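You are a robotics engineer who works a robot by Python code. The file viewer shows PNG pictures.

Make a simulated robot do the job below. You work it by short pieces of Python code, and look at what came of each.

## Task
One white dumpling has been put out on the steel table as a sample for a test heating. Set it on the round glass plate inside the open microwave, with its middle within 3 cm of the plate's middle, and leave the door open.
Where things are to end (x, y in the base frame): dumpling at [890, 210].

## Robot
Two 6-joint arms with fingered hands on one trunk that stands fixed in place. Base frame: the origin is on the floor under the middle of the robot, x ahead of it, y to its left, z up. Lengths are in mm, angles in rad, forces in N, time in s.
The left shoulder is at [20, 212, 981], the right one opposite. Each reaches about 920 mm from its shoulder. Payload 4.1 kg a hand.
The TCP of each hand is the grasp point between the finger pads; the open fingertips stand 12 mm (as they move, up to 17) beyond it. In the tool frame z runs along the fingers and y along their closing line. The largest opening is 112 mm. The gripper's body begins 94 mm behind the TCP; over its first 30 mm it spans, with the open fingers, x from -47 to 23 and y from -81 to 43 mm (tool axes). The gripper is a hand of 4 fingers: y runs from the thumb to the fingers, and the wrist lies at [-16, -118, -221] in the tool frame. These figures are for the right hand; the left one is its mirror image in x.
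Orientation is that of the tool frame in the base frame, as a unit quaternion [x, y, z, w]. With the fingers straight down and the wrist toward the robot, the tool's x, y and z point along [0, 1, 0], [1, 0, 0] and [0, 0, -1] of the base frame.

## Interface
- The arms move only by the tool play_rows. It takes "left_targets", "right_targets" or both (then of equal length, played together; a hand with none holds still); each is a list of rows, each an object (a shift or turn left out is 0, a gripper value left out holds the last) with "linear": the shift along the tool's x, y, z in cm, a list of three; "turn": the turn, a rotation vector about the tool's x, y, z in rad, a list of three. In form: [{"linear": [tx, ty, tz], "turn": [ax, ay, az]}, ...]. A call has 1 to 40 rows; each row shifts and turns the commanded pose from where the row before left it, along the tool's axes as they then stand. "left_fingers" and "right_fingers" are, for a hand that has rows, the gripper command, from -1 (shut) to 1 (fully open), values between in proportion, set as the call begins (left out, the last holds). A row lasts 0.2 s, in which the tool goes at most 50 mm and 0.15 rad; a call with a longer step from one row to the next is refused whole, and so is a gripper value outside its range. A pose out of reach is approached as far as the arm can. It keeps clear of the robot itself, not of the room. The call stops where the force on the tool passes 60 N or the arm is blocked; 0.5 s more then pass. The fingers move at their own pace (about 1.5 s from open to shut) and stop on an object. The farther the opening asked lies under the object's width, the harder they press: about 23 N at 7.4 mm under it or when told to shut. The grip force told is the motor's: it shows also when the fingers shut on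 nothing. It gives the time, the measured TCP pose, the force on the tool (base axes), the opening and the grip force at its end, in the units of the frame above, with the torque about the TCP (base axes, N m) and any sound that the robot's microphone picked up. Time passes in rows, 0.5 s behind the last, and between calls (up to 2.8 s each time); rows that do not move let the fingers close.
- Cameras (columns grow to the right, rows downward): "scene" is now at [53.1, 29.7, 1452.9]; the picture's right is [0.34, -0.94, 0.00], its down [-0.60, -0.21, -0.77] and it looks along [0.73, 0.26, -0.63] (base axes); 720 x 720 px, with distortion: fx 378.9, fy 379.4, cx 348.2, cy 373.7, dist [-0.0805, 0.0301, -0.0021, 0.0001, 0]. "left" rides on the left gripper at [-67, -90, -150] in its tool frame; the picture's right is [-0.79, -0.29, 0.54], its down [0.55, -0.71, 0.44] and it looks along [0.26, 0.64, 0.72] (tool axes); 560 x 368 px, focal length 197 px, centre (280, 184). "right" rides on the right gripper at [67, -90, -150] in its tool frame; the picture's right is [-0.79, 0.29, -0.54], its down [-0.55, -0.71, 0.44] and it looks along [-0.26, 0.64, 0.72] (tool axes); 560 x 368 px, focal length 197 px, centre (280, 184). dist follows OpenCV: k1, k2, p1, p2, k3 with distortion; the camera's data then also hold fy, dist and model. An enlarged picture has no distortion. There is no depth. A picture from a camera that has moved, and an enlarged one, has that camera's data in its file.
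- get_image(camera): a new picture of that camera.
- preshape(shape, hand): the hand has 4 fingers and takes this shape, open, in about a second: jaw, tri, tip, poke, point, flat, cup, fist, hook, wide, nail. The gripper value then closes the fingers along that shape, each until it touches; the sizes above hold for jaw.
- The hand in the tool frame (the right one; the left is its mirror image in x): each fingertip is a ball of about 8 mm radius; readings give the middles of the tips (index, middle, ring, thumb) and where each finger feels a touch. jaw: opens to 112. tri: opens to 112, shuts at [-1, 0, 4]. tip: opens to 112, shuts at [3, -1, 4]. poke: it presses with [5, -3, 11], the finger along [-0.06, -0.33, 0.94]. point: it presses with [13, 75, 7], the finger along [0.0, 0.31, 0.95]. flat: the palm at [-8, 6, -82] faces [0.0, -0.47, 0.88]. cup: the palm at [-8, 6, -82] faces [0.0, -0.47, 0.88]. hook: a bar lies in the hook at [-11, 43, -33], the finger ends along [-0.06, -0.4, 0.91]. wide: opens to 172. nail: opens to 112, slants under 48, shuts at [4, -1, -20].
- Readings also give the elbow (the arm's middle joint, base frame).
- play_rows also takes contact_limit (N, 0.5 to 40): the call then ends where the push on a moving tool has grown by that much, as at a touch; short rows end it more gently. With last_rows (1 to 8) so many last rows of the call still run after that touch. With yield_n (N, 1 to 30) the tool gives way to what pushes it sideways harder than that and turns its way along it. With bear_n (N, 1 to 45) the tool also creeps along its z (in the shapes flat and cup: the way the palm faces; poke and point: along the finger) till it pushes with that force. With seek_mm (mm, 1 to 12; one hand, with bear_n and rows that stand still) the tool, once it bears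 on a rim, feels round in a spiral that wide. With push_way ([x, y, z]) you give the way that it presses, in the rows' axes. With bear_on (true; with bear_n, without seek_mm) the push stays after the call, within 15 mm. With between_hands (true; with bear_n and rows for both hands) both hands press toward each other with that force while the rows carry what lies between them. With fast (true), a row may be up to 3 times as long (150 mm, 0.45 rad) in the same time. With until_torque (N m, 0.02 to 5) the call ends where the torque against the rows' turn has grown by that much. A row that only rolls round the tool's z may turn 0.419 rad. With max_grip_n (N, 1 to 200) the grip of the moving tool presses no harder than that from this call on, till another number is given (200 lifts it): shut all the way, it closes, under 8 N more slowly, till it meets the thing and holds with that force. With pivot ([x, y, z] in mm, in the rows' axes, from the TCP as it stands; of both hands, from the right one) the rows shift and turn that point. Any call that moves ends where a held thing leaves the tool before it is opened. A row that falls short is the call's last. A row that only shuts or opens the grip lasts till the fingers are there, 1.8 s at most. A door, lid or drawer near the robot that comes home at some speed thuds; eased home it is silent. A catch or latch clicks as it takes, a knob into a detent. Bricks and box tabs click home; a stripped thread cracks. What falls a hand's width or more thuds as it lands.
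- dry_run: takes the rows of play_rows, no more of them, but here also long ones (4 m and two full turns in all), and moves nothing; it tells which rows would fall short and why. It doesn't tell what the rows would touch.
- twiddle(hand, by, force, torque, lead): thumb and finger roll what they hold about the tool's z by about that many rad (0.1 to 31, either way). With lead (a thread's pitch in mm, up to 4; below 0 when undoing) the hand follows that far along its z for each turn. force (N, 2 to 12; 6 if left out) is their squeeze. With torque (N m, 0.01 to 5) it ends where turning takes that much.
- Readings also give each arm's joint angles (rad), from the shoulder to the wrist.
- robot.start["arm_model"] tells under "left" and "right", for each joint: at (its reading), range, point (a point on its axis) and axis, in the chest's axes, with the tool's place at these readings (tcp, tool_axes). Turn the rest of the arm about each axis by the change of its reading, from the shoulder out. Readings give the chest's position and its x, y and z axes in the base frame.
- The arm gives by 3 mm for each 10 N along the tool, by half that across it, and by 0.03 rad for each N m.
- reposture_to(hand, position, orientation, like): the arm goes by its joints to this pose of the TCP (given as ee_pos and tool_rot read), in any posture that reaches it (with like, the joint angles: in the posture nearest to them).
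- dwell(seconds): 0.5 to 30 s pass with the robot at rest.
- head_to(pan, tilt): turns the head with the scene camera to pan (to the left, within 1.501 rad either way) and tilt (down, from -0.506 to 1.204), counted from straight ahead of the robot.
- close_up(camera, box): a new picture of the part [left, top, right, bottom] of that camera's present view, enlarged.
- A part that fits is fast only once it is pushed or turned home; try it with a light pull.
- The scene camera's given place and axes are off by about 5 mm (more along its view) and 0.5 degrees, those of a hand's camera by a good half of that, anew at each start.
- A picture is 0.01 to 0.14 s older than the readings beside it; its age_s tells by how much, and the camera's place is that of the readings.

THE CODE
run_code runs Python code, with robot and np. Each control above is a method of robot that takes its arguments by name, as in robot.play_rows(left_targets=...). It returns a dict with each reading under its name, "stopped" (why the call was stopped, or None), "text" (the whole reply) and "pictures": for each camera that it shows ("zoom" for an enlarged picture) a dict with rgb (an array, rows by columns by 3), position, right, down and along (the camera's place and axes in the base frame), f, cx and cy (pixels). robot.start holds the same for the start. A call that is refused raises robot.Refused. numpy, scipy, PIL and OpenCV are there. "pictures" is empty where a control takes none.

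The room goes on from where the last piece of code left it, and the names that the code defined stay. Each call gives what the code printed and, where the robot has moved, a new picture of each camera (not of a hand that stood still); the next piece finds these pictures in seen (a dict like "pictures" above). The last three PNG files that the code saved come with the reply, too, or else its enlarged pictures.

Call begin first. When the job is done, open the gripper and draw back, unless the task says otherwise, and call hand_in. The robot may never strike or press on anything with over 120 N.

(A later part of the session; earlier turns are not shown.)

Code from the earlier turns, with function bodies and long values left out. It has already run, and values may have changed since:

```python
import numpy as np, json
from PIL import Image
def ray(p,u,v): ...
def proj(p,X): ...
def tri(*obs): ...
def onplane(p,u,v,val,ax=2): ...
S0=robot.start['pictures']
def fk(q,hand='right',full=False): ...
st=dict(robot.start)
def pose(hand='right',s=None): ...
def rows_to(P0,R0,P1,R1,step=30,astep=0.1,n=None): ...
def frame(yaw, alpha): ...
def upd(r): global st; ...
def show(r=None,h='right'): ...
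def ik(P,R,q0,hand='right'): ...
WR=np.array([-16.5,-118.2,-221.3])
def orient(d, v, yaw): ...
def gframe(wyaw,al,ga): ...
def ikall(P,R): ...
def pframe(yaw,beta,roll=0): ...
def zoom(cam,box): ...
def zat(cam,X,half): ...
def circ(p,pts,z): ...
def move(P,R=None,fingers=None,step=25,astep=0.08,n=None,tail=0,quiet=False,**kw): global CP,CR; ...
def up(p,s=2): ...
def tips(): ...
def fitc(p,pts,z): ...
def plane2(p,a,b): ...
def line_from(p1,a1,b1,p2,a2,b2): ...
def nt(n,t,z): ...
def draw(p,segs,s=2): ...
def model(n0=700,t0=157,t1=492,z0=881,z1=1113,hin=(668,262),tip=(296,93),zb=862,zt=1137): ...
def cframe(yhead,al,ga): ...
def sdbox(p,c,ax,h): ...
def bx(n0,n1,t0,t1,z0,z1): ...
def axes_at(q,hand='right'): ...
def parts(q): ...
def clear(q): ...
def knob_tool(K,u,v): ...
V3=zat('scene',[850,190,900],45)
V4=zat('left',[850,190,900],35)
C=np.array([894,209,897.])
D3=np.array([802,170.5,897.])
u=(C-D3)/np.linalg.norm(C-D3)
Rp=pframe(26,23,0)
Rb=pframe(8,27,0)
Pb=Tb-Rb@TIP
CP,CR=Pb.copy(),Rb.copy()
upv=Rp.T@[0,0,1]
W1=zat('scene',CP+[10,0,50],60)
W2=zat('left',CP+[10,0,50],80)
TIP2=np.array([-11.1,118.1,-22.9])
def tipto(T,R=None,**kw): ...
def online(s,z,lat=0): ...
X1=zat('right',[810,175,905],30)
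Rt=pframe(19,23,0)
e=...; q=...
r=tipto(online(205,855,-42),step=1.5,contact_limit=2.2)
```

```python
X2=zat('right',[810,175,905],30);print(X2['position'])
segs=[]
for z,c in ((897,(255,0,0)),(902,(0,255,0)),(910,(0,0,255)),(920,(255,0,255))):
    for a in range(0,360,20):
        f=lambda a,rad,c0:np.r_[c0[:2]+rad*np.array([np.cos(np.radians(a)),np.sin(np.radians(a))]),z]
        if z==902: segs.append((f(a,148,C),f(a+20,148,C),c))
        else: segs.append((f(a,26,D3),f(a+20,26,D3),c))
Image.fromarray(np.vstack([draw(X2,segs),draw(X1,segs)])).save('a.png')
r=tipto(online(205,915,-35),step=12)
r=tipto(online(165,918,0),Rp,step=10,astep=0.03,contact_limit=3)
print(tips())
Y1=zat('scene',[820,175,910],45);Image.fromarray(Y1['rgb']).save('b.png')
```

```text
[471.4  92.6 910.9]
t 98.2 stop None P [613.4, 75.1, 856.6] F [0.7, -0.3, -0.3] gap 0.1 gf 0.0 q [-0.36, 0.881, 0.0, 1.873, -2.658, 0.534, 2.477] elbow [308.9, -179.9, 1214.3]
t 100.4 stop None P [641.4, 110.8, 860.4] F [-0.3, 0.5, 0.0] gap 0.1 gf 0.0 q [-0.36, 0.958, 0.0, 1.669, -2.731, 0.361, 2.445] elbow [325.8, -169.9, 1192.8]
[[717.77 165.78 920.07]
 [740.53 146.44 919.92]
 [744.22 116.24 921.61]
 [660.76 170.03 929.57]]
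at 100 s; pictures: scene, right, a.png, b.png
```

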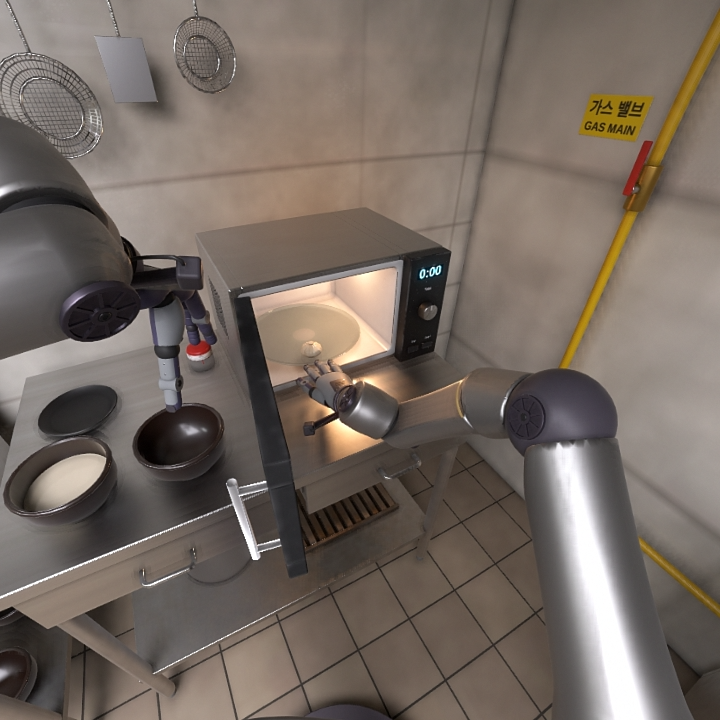

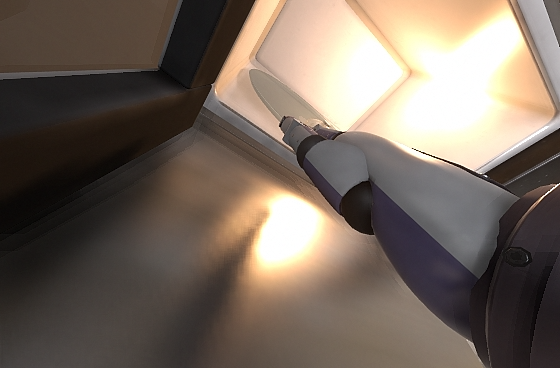

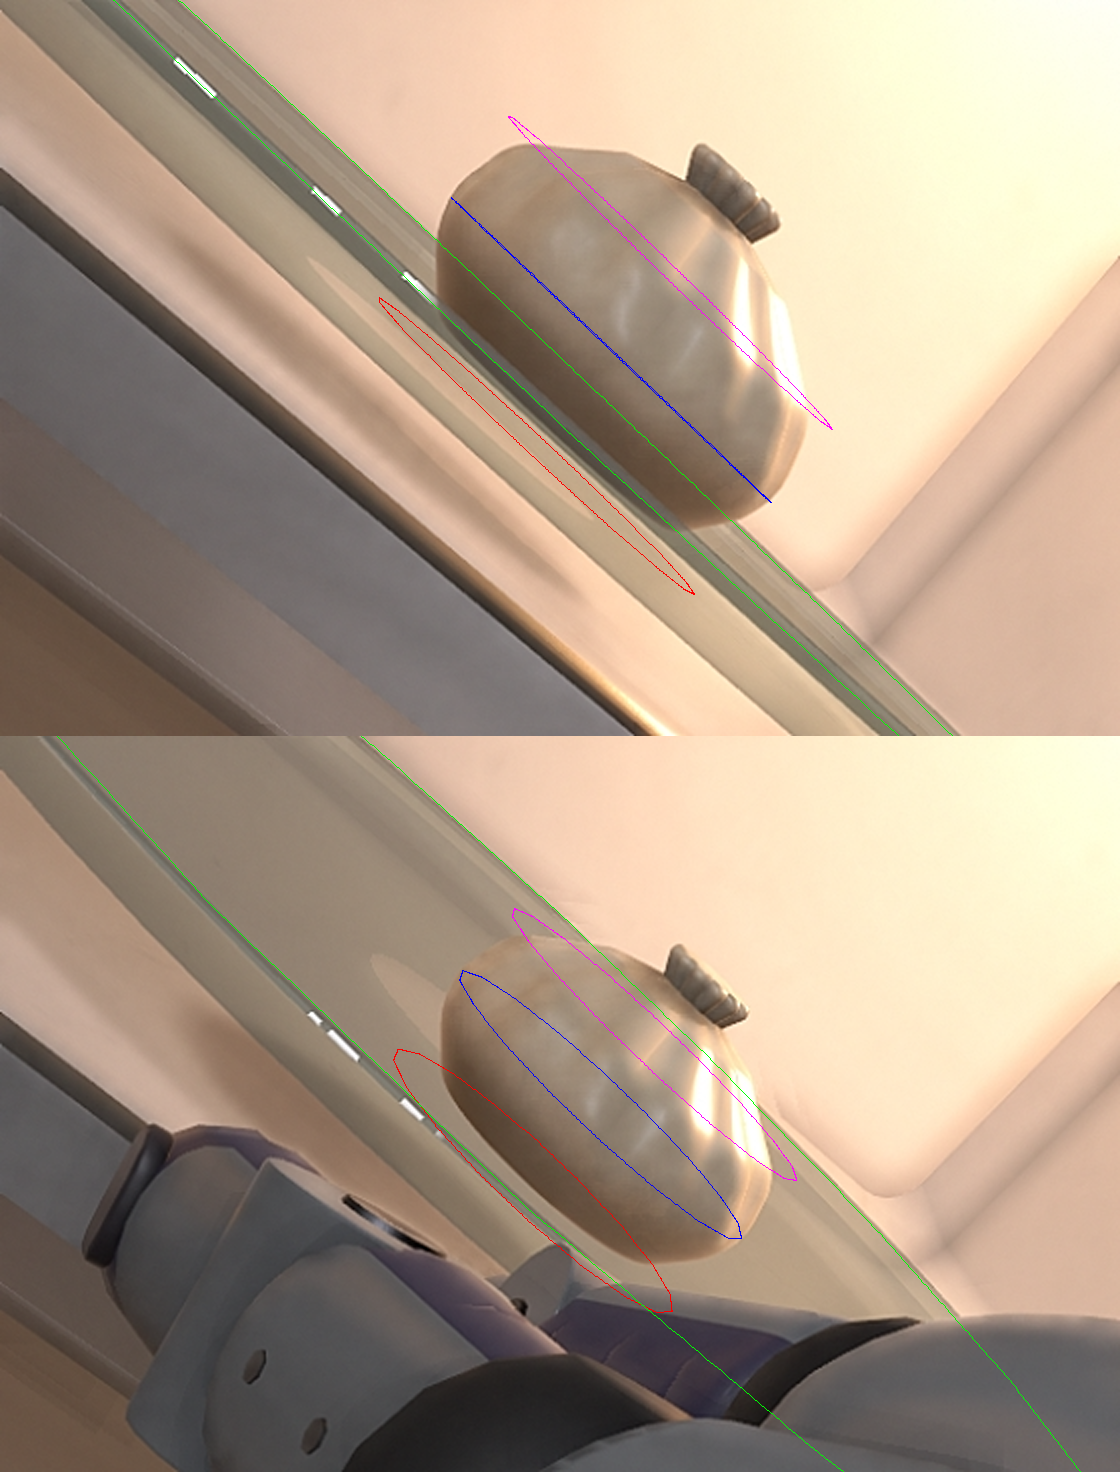

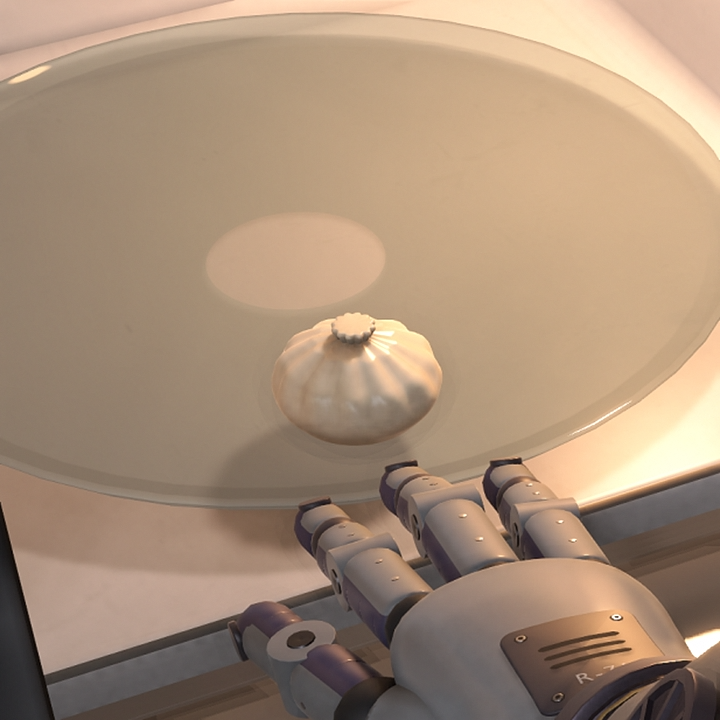

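```python
r=tipto(online(142,912,0),step=5,contact_limit=3)
print(tips()[1],r.get('right_touch'))
r=tipto(online(102,911,0),step=4,contact_limit=3)
print(tips()[1],r.get('right_touch'))
Y1=zat('scene',[850,190,910],35);Y2=zat('left',[850,190,910],30)
Image.fromarray(Y1['rgb']).save('a.png');Image.fromarray(up(Y2)).save('b.png')
```

```text
t 101.9 stop None P [662.0, 119.8, 852.6] F [-0.8, -0.6, -1.0] gap 0.1 gf 0.0 q [-0.358, 1.016, 0.0, 1.567, -2.681, 0.321, 2.393] elbow [334.9, -157.9, 1171.4]
[761.45 155.27 911.68] None
t 104.5 stop None P [699.0, 133.0, 852.3] F [-0.2, -1.0, -0.2] gap 0.1 gf 0.1 q [-0.367, 1.107, 0.0, 1.384, -2.492, 0.244, 2.206] elbow [344.9, -139.8, 1149.2]
[798.38 168.39 911.54] None
at 105 s; pictures: scene, right, a.png, b.png
```

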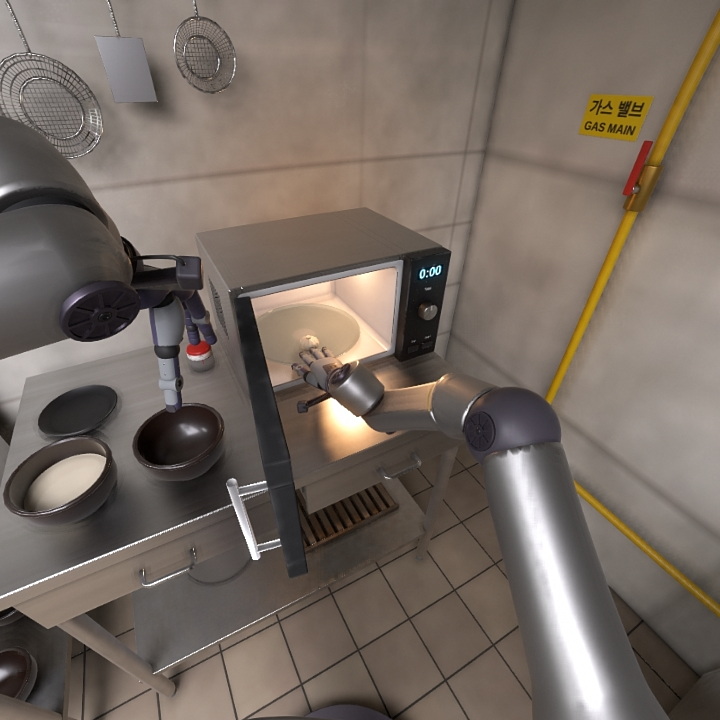

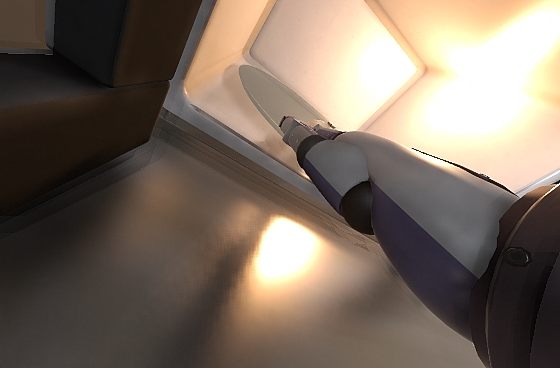

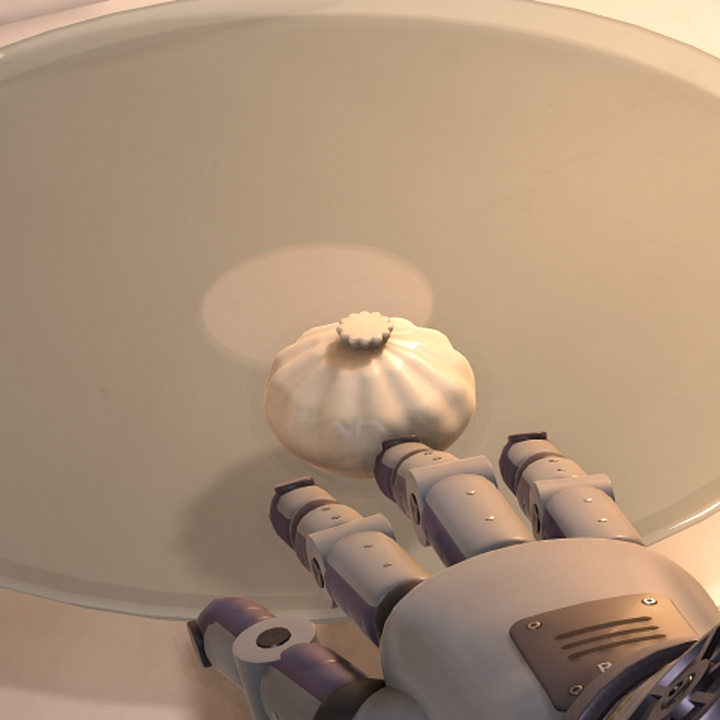

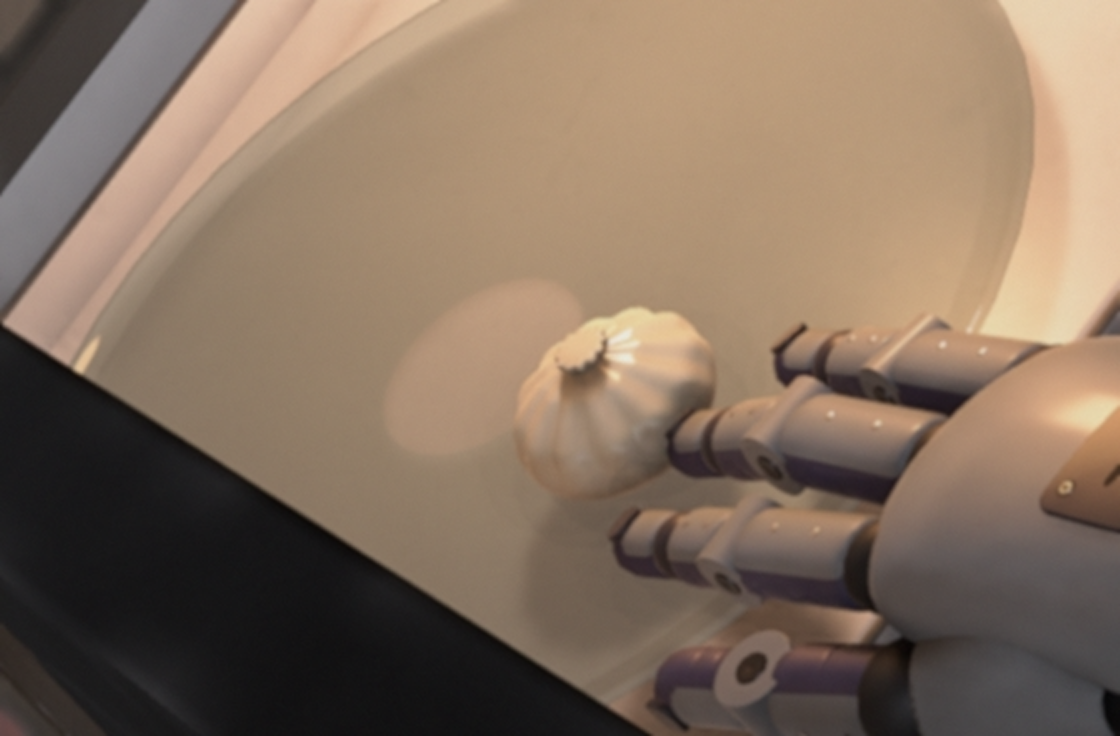

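```python
offS=np.r_[D3[:2],930]-onplane(V3,386,360,930);offL=np.r_[D3[:2],930]-onplane(V4,314,178,930)
def where(ps,uvs,pl,uvl):
    a=onplane(ps,*uvs,930)+offS;b=onplane(pl,*uvl,930)+offL
    for x in (a,b): d=x-C;print(x[:2],'along',round(d@u,1),'left',round(d@[-u[1],u[0],0],1))
where(Y1,(365,329),Y2,(581/2,350/2))
r=tipto(online(72,911,0.5),step=4,contact_limit=3)
print(tips()[1],r.get('right_touch'))
Y1=zat('scene',[870,200,910],30);Y2=zat('left',[870,200,910],30)
Image.fromarray(Y1['rgb']).save('a.png');Image.fromarray(up(Y2)).save('b.png')
```

```text
[827.3 181.7] along -72.1 left 0.6
[825.7 182.2] along -73.4 left 1.6
t 106.5 stop None P [727.6, 146.3, 852.6] F [1.0, -0.3, -0.2] gap 0.1 gf 0.0 q [-0.391, 1.189, 0.0, 1.23, -2.206, 0.204, 1.93] elbow [352.3, -120.7, 1124.0]
[827.05 181.77 911.68] None
at 106 s; pictures: scene, right, a.png, b.png
```

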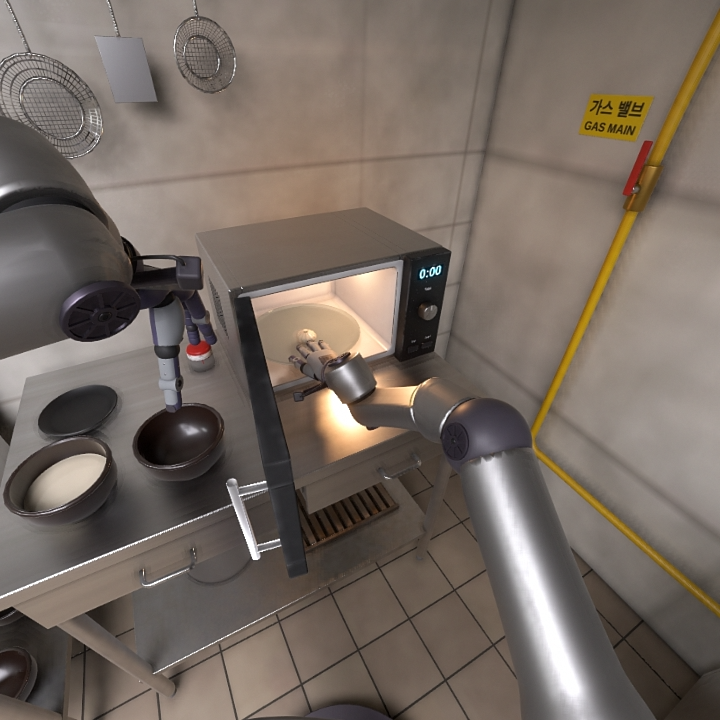

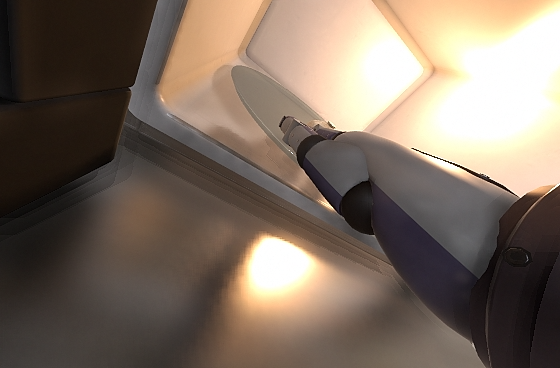

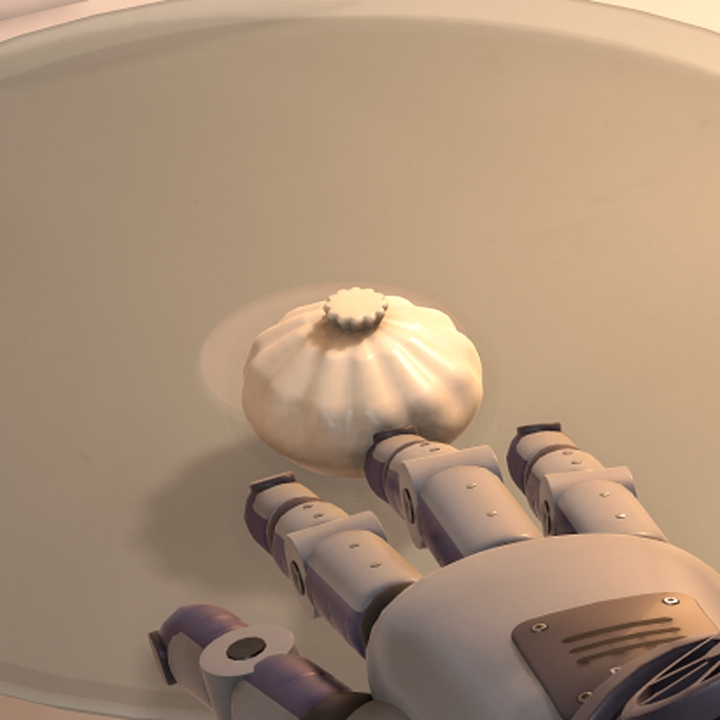

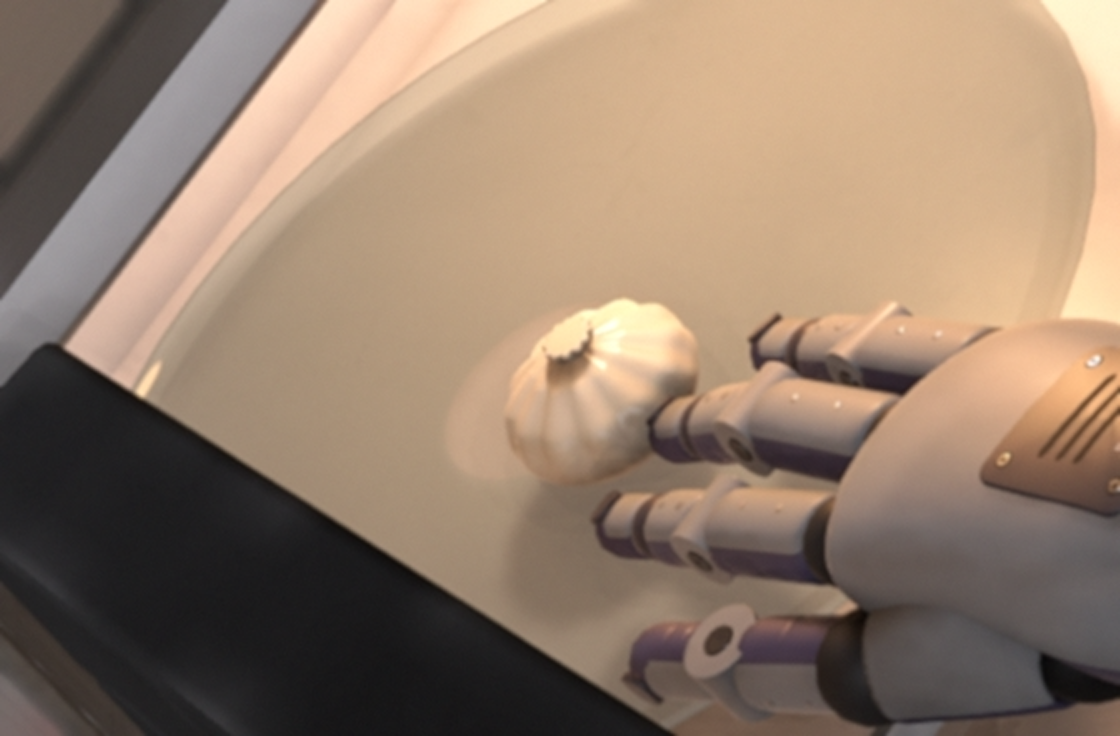

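```python
where(Y1,(356,308),Y2,(568/2,340/2))
q=np.array(st['right_joint angles'])
for s in (60,45,32):
    q,e=ik(online(s,911,0.5)-Rp@TIP2,Rp,q);print(s,q,round(e,1),clear(q))
print(robot.dry_run(right_targets=rows_to(CP,CR,online(32,911,0.5)-Rp@TIP2,Rp,step=4))['text'])
assert e<1
r=tipto(online(32,911,0.5),step=3,contact_limit=3)
print(tips()[1],r.get('right_touch'))
Y1=zat('scene',[890,208,910],30);Y2=zat('left',[890,208,910],30)
Image.fromarray(Y1['rgb']).save('a.png');Image.fromarray(up(Y2)).save('b.png')
```

```text
[855.4 194.2] along -41.3 left 1.2
[854.1 194.9] along -42.3 left 2.4
60 [-0.41  1.23  0.    1.16 -2.02  0.2   1.75] 0.0 {'house': ('table', 76), 'fore': ('table', 74), 'upper': ('door', 146), 'cam': ('door', 31), 'flange': ('table', 68), 'hand': ('sill', 20)}
45 [-0.43  1.28  0.    1.05 -1.72  0.2   1.47] 0.0 {'house': ('table', 75), 'fore': ('table', 73), 'upper': ('door', 130), 'cam': ('door', 32), 'flange': ('sill', 67), 'hand': ('sill', 18)}
32 [-0.47  1.35  0.    0.89 -1.3   0.24  1.07] 0.0 {'house': ('door', 64), 'fore': ('door', 62), 'upper': ('door', 108), 'cam': ('door', 32), 'flange': ('sill', 59), 'hand': ('sill', 18)}
every row is in reach
right fingertips at the last pose, as now bent (base frame): [[841.0, 217.0, 912.0], [864.0, 196.0, 911.0], [866.0, 167.0, 913.0], [784.0, 220.0, 921.0]]
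t 109.8 stop None P [762.6, 161.7, 852.0] F [0.3, -0.3, 0.2] gap 0.1 gf 0.1 q [-0.468, 1.344, 0.0, 0.916, -1.367, 0.227, 1.129] elbow [353.1, -70.9, 1084.6]
[861.98 197.09 911.24] None
at 110 s; pictures: scene, right, a.png, b.png
```

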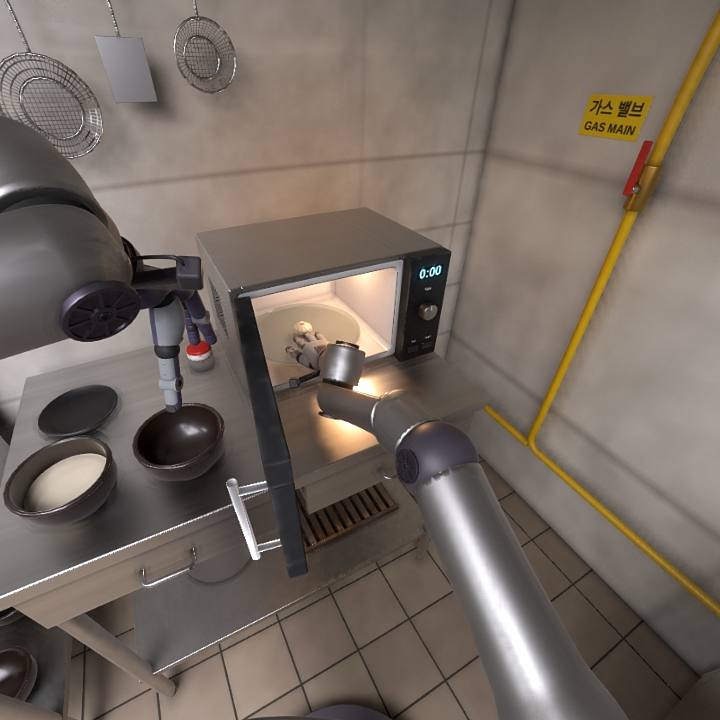

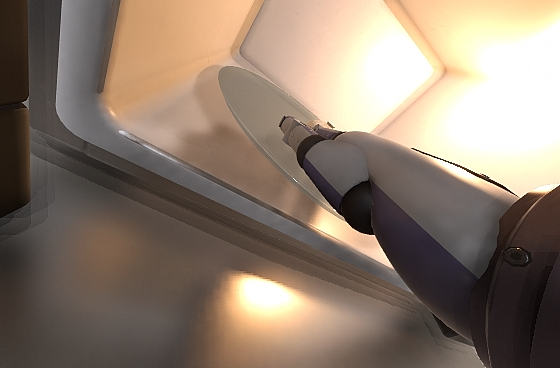

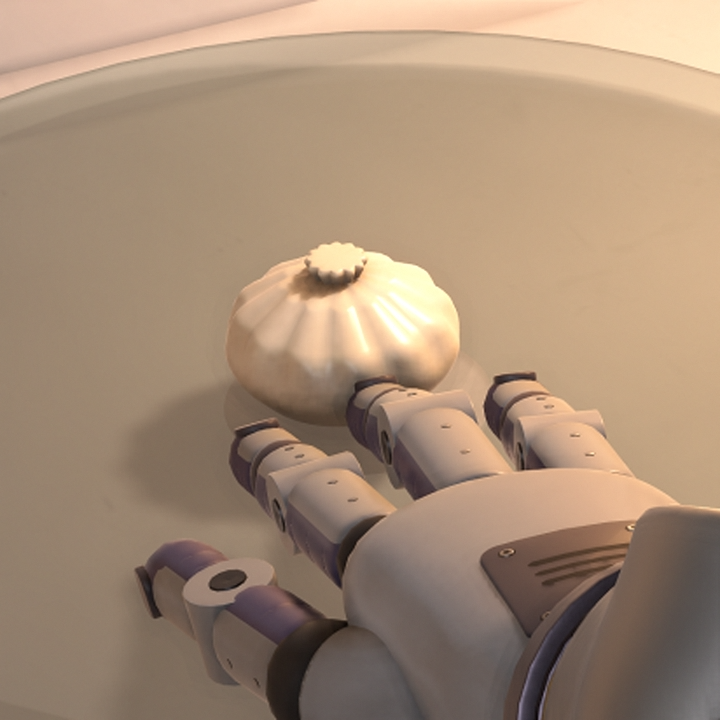

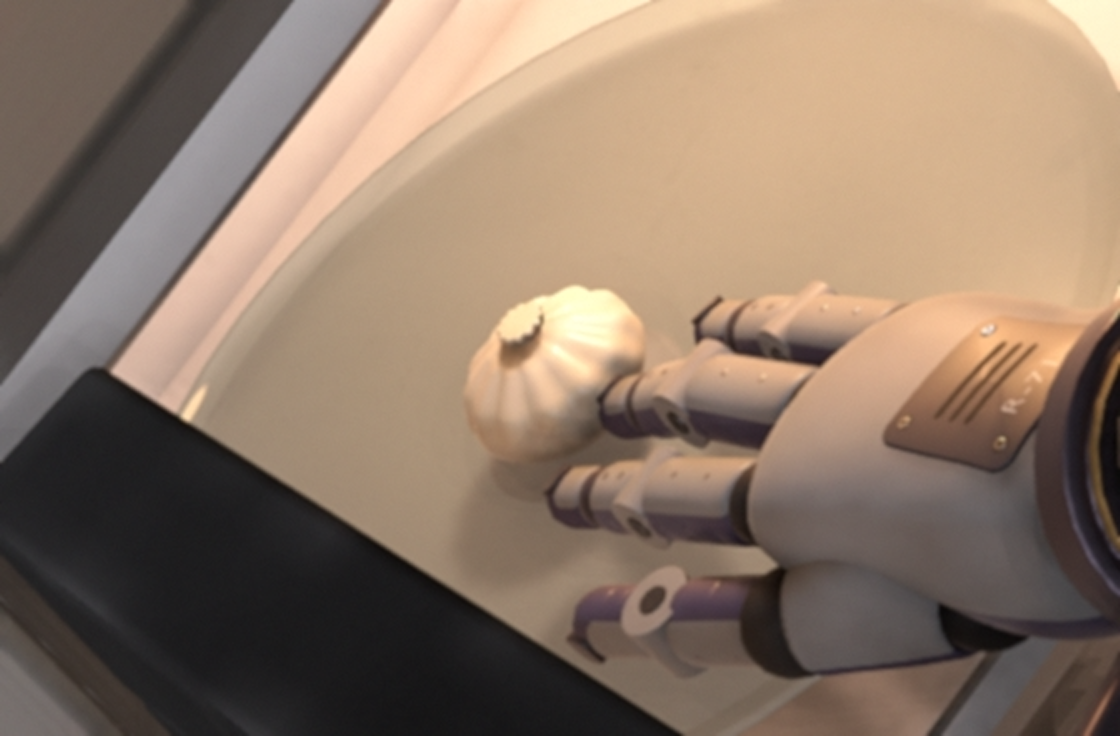

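```python
where(Y1,(336,261),Y2,(521/2,322/2))
r=tipto(online(55,914,0),step=4,contact_limit=3)
r=tipto(online(150,930,0),step=8,contact_limit=4)
r=tipto(online(250,975,-5),step=15)
r=move(Pb,Rb,step=20,astep=0.05)
F1=zat('scene',[894,209,905],75);F2=zat('left',[894,209,905],35);F3=zat('right',[894,209,905],55)
Image.fromarray(F1['rgb']).save('a.png');Image.fromarray(up(F2)).save('b.png');Image.fromarray(up(F3)).save('c.png')
```

```text
[892.5 211. ] along -0.6 left 2.4
[891.2 211.4] along -1.7 left 3.3
!! None [-2.34 -1.97 -0.81]
t 111.5 stop None P [741.2, 150.9, 854.6] F [-0.2, 0.5, 1.1] gap 0.1 gf 0.1 q [-0.415, 1.237, 0.0, 1.134, -1.948, 0.197, 1.684] elbow [350.5, -103.9, 1116.2]
!! None [1.44 2.93 0.16]
t 115.6 stop None P [657.5, 118.8, 871.5] F [-0.3, -0.6, 0.1] gap 0.1 gf 0.1 q [-0.375, 0.976, 0.0, 1.593, -2.623, 0.314, 2.347] elbow [326.2, -159.9, 1189.9]
t 117.6 stop None P [565.1, 73.0, 917.0] F [-0.4, -0.8, 0.3] gap 0.1 gf 0.0 q [-0.386, 0.693, 0.0, 2.002, -2.747, 0.429, 2.489] elbow [267.7, -207.1, 1264.2]
t 120.0 stop None P [495.1, -62.2, 995.5] F [0.1, 0.3, 0.8] gap 0.1 gf 0.1 q [-0.429, 0.276, 0.0, 2.344, -2.084, 0.529, 2.087] elbow [141.6, -277.9, 1329.5]
at 120 s; pictures: scene, right, a.png, b.png, c.png
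```

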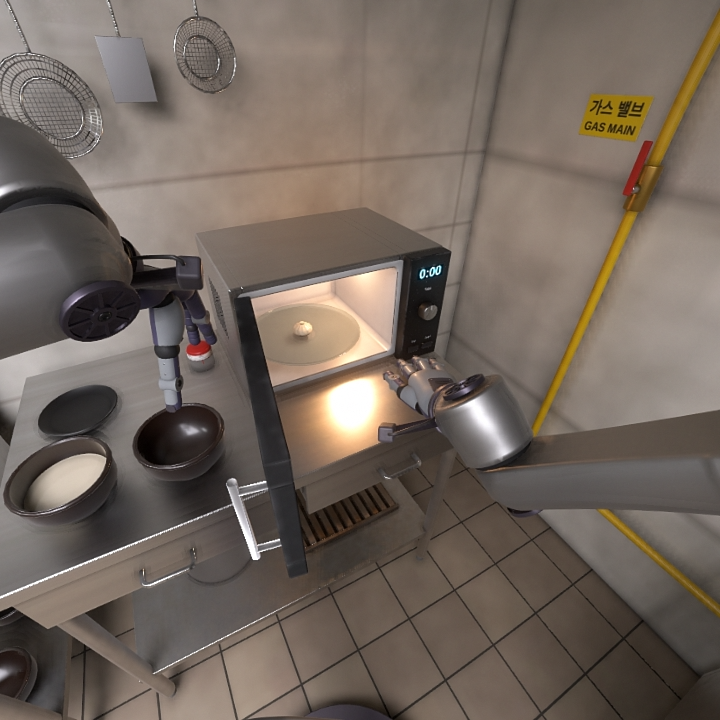

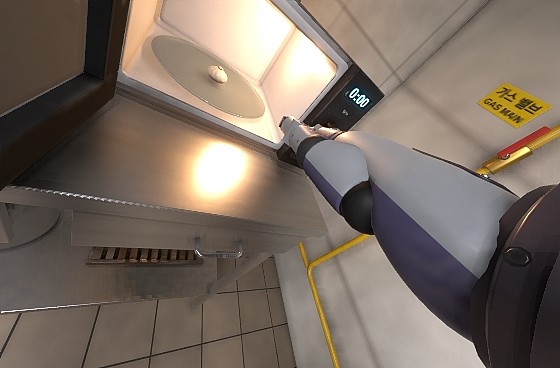

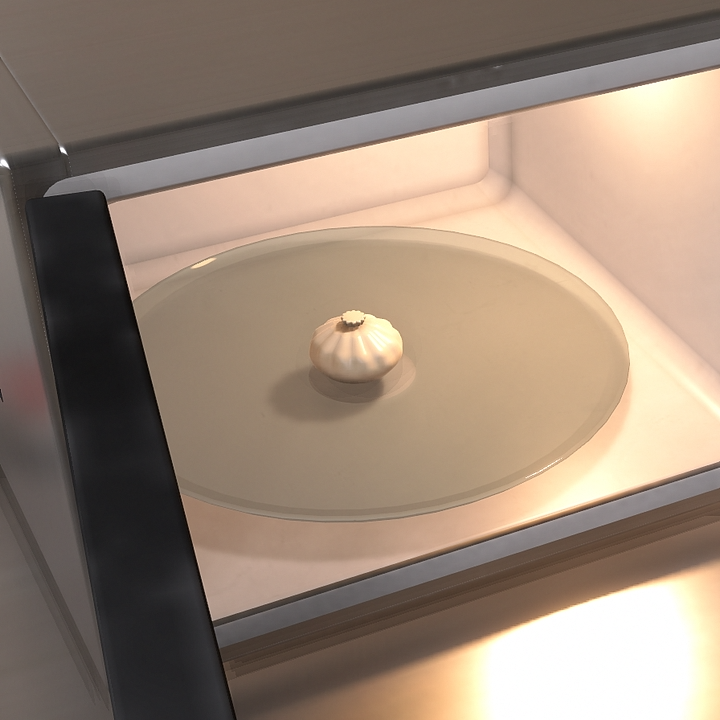

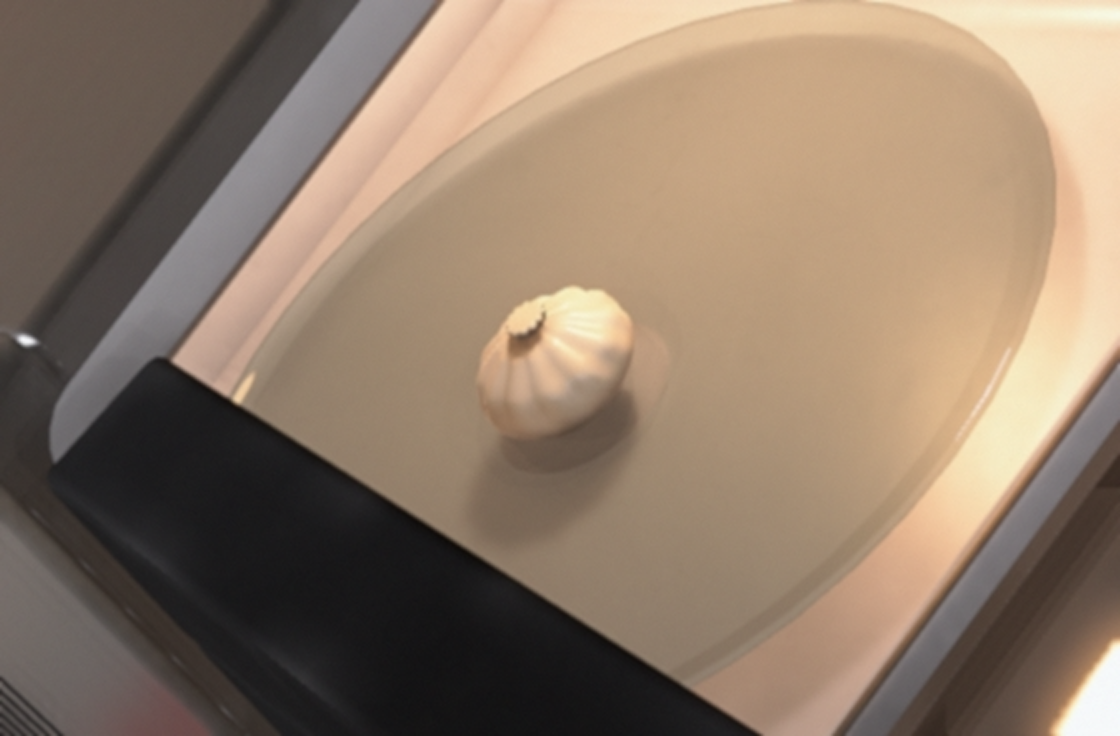

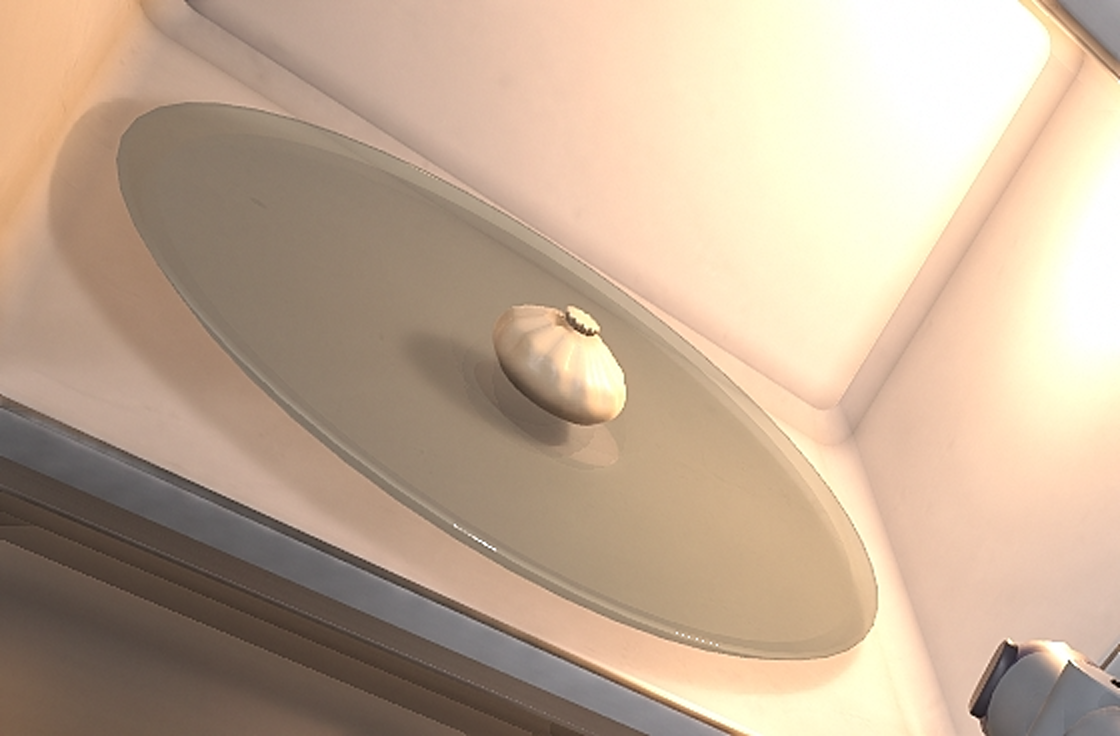

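```python
print('knob',tri((F1,353,318),(F2,526/2,320/2),(F3,583/2,320/2)))
rim1=[(135,302),(250,243),(380,226),(520,250),(610,310),(630,365),(590,440),(480,501),(330,521),(190,498)]
rim3=[(117,160),(180,103),(330,130),(500,210),(700,355),(840,505),(878,600),(800,659),(620,620),(400,492),(210,335)]
print('scene: plate',circ(F1,rim1,902),'dumpling',onplane(F1,353,318,931))
print('right: plate',circ(F3,[(a/2,b/2) for a,b in rim3],902),'dumpling',onplane(F3,583/2,320/2,931))
r=upd(robot.preshape(shape='jaw',hand='right'))
r=move(Pb+[-30,-50,50],fingers=1,step=20)
r=upd(robot.head_to(pan=0.344,tilt=0.684))
r=upd(robot.dwell(seconds=3));show()
E=robot.get_image(camera='scene')['pictures']['scene']
Image.fromarray(np.hstack([S0['scene']['rgb'],E['rgb']])).save('a.png')
```

```text
knob (array([904.3, 214.5, 924. ]), [np.float64(3.8), np.float64(2.7), np.float64(1.5)])
scene: plate (array([904.37, 214.37, 152.27]), np.float64(1.695561286275705)) dumpling [898.9 215.1 931. ]
right: plate (array([886.33, 204.08, 147.52]), np.float64(1.8113055537360196)) dumpling [880.3 204.6 931. ]
t 122.1 stop None P [464.3, -113.1, 1043.9] F [-0.3, -0.3, 0.9] gap 106.7 gf 0.1 q [-0.436, 0.068, 0.0, 2.386, -1.792, 0.469, 1.761] elbow [75.2, -316.2, 1336.3]
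t 126.3 stop None P [464.3, -113.1, 1043.7] F [0.2, 0.3, -1.2] gap 106.6 gf 0.1 q [-0.438, 0.068, 0.0, 2.384, -1.789, 0.473, 1.759] elbow [75.2, -316.2, 1336.3]
at 126 s; pictures: scene, right, a.png
```

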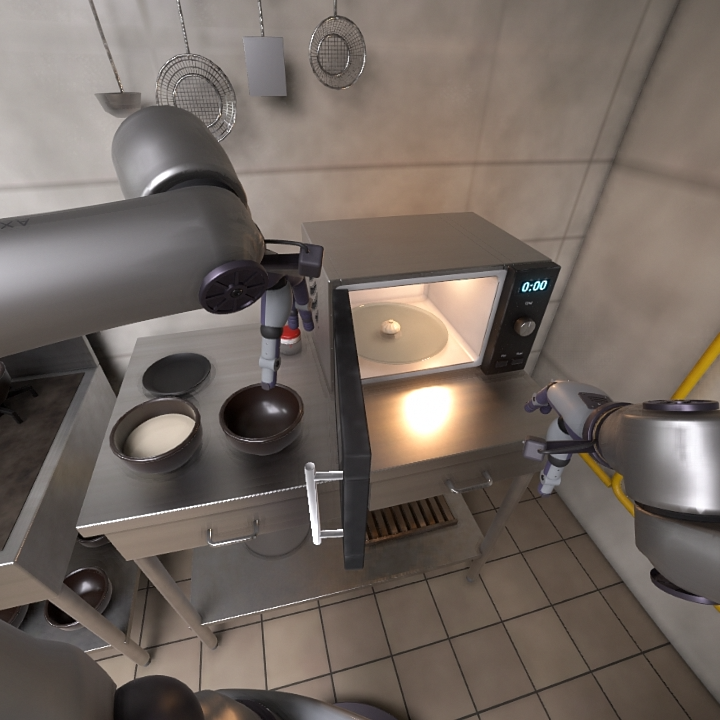

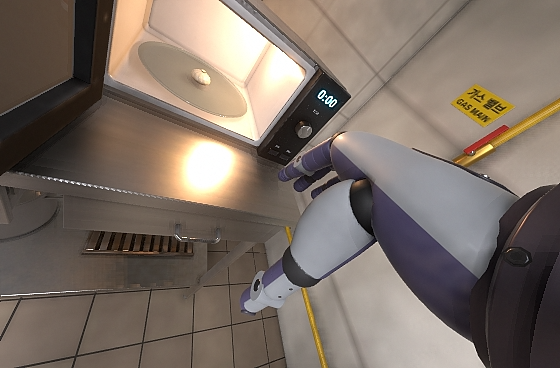

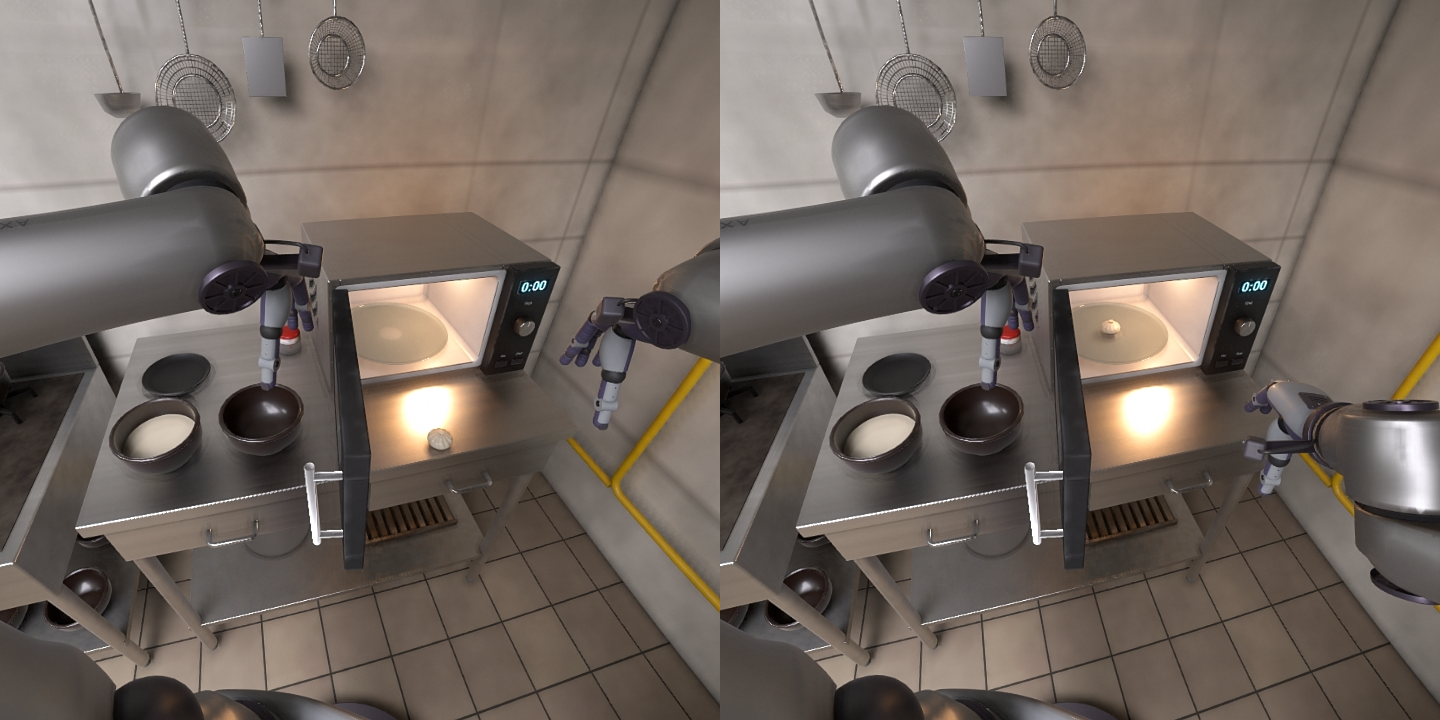

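Request:
hand_in()

```text
Handed in.
```

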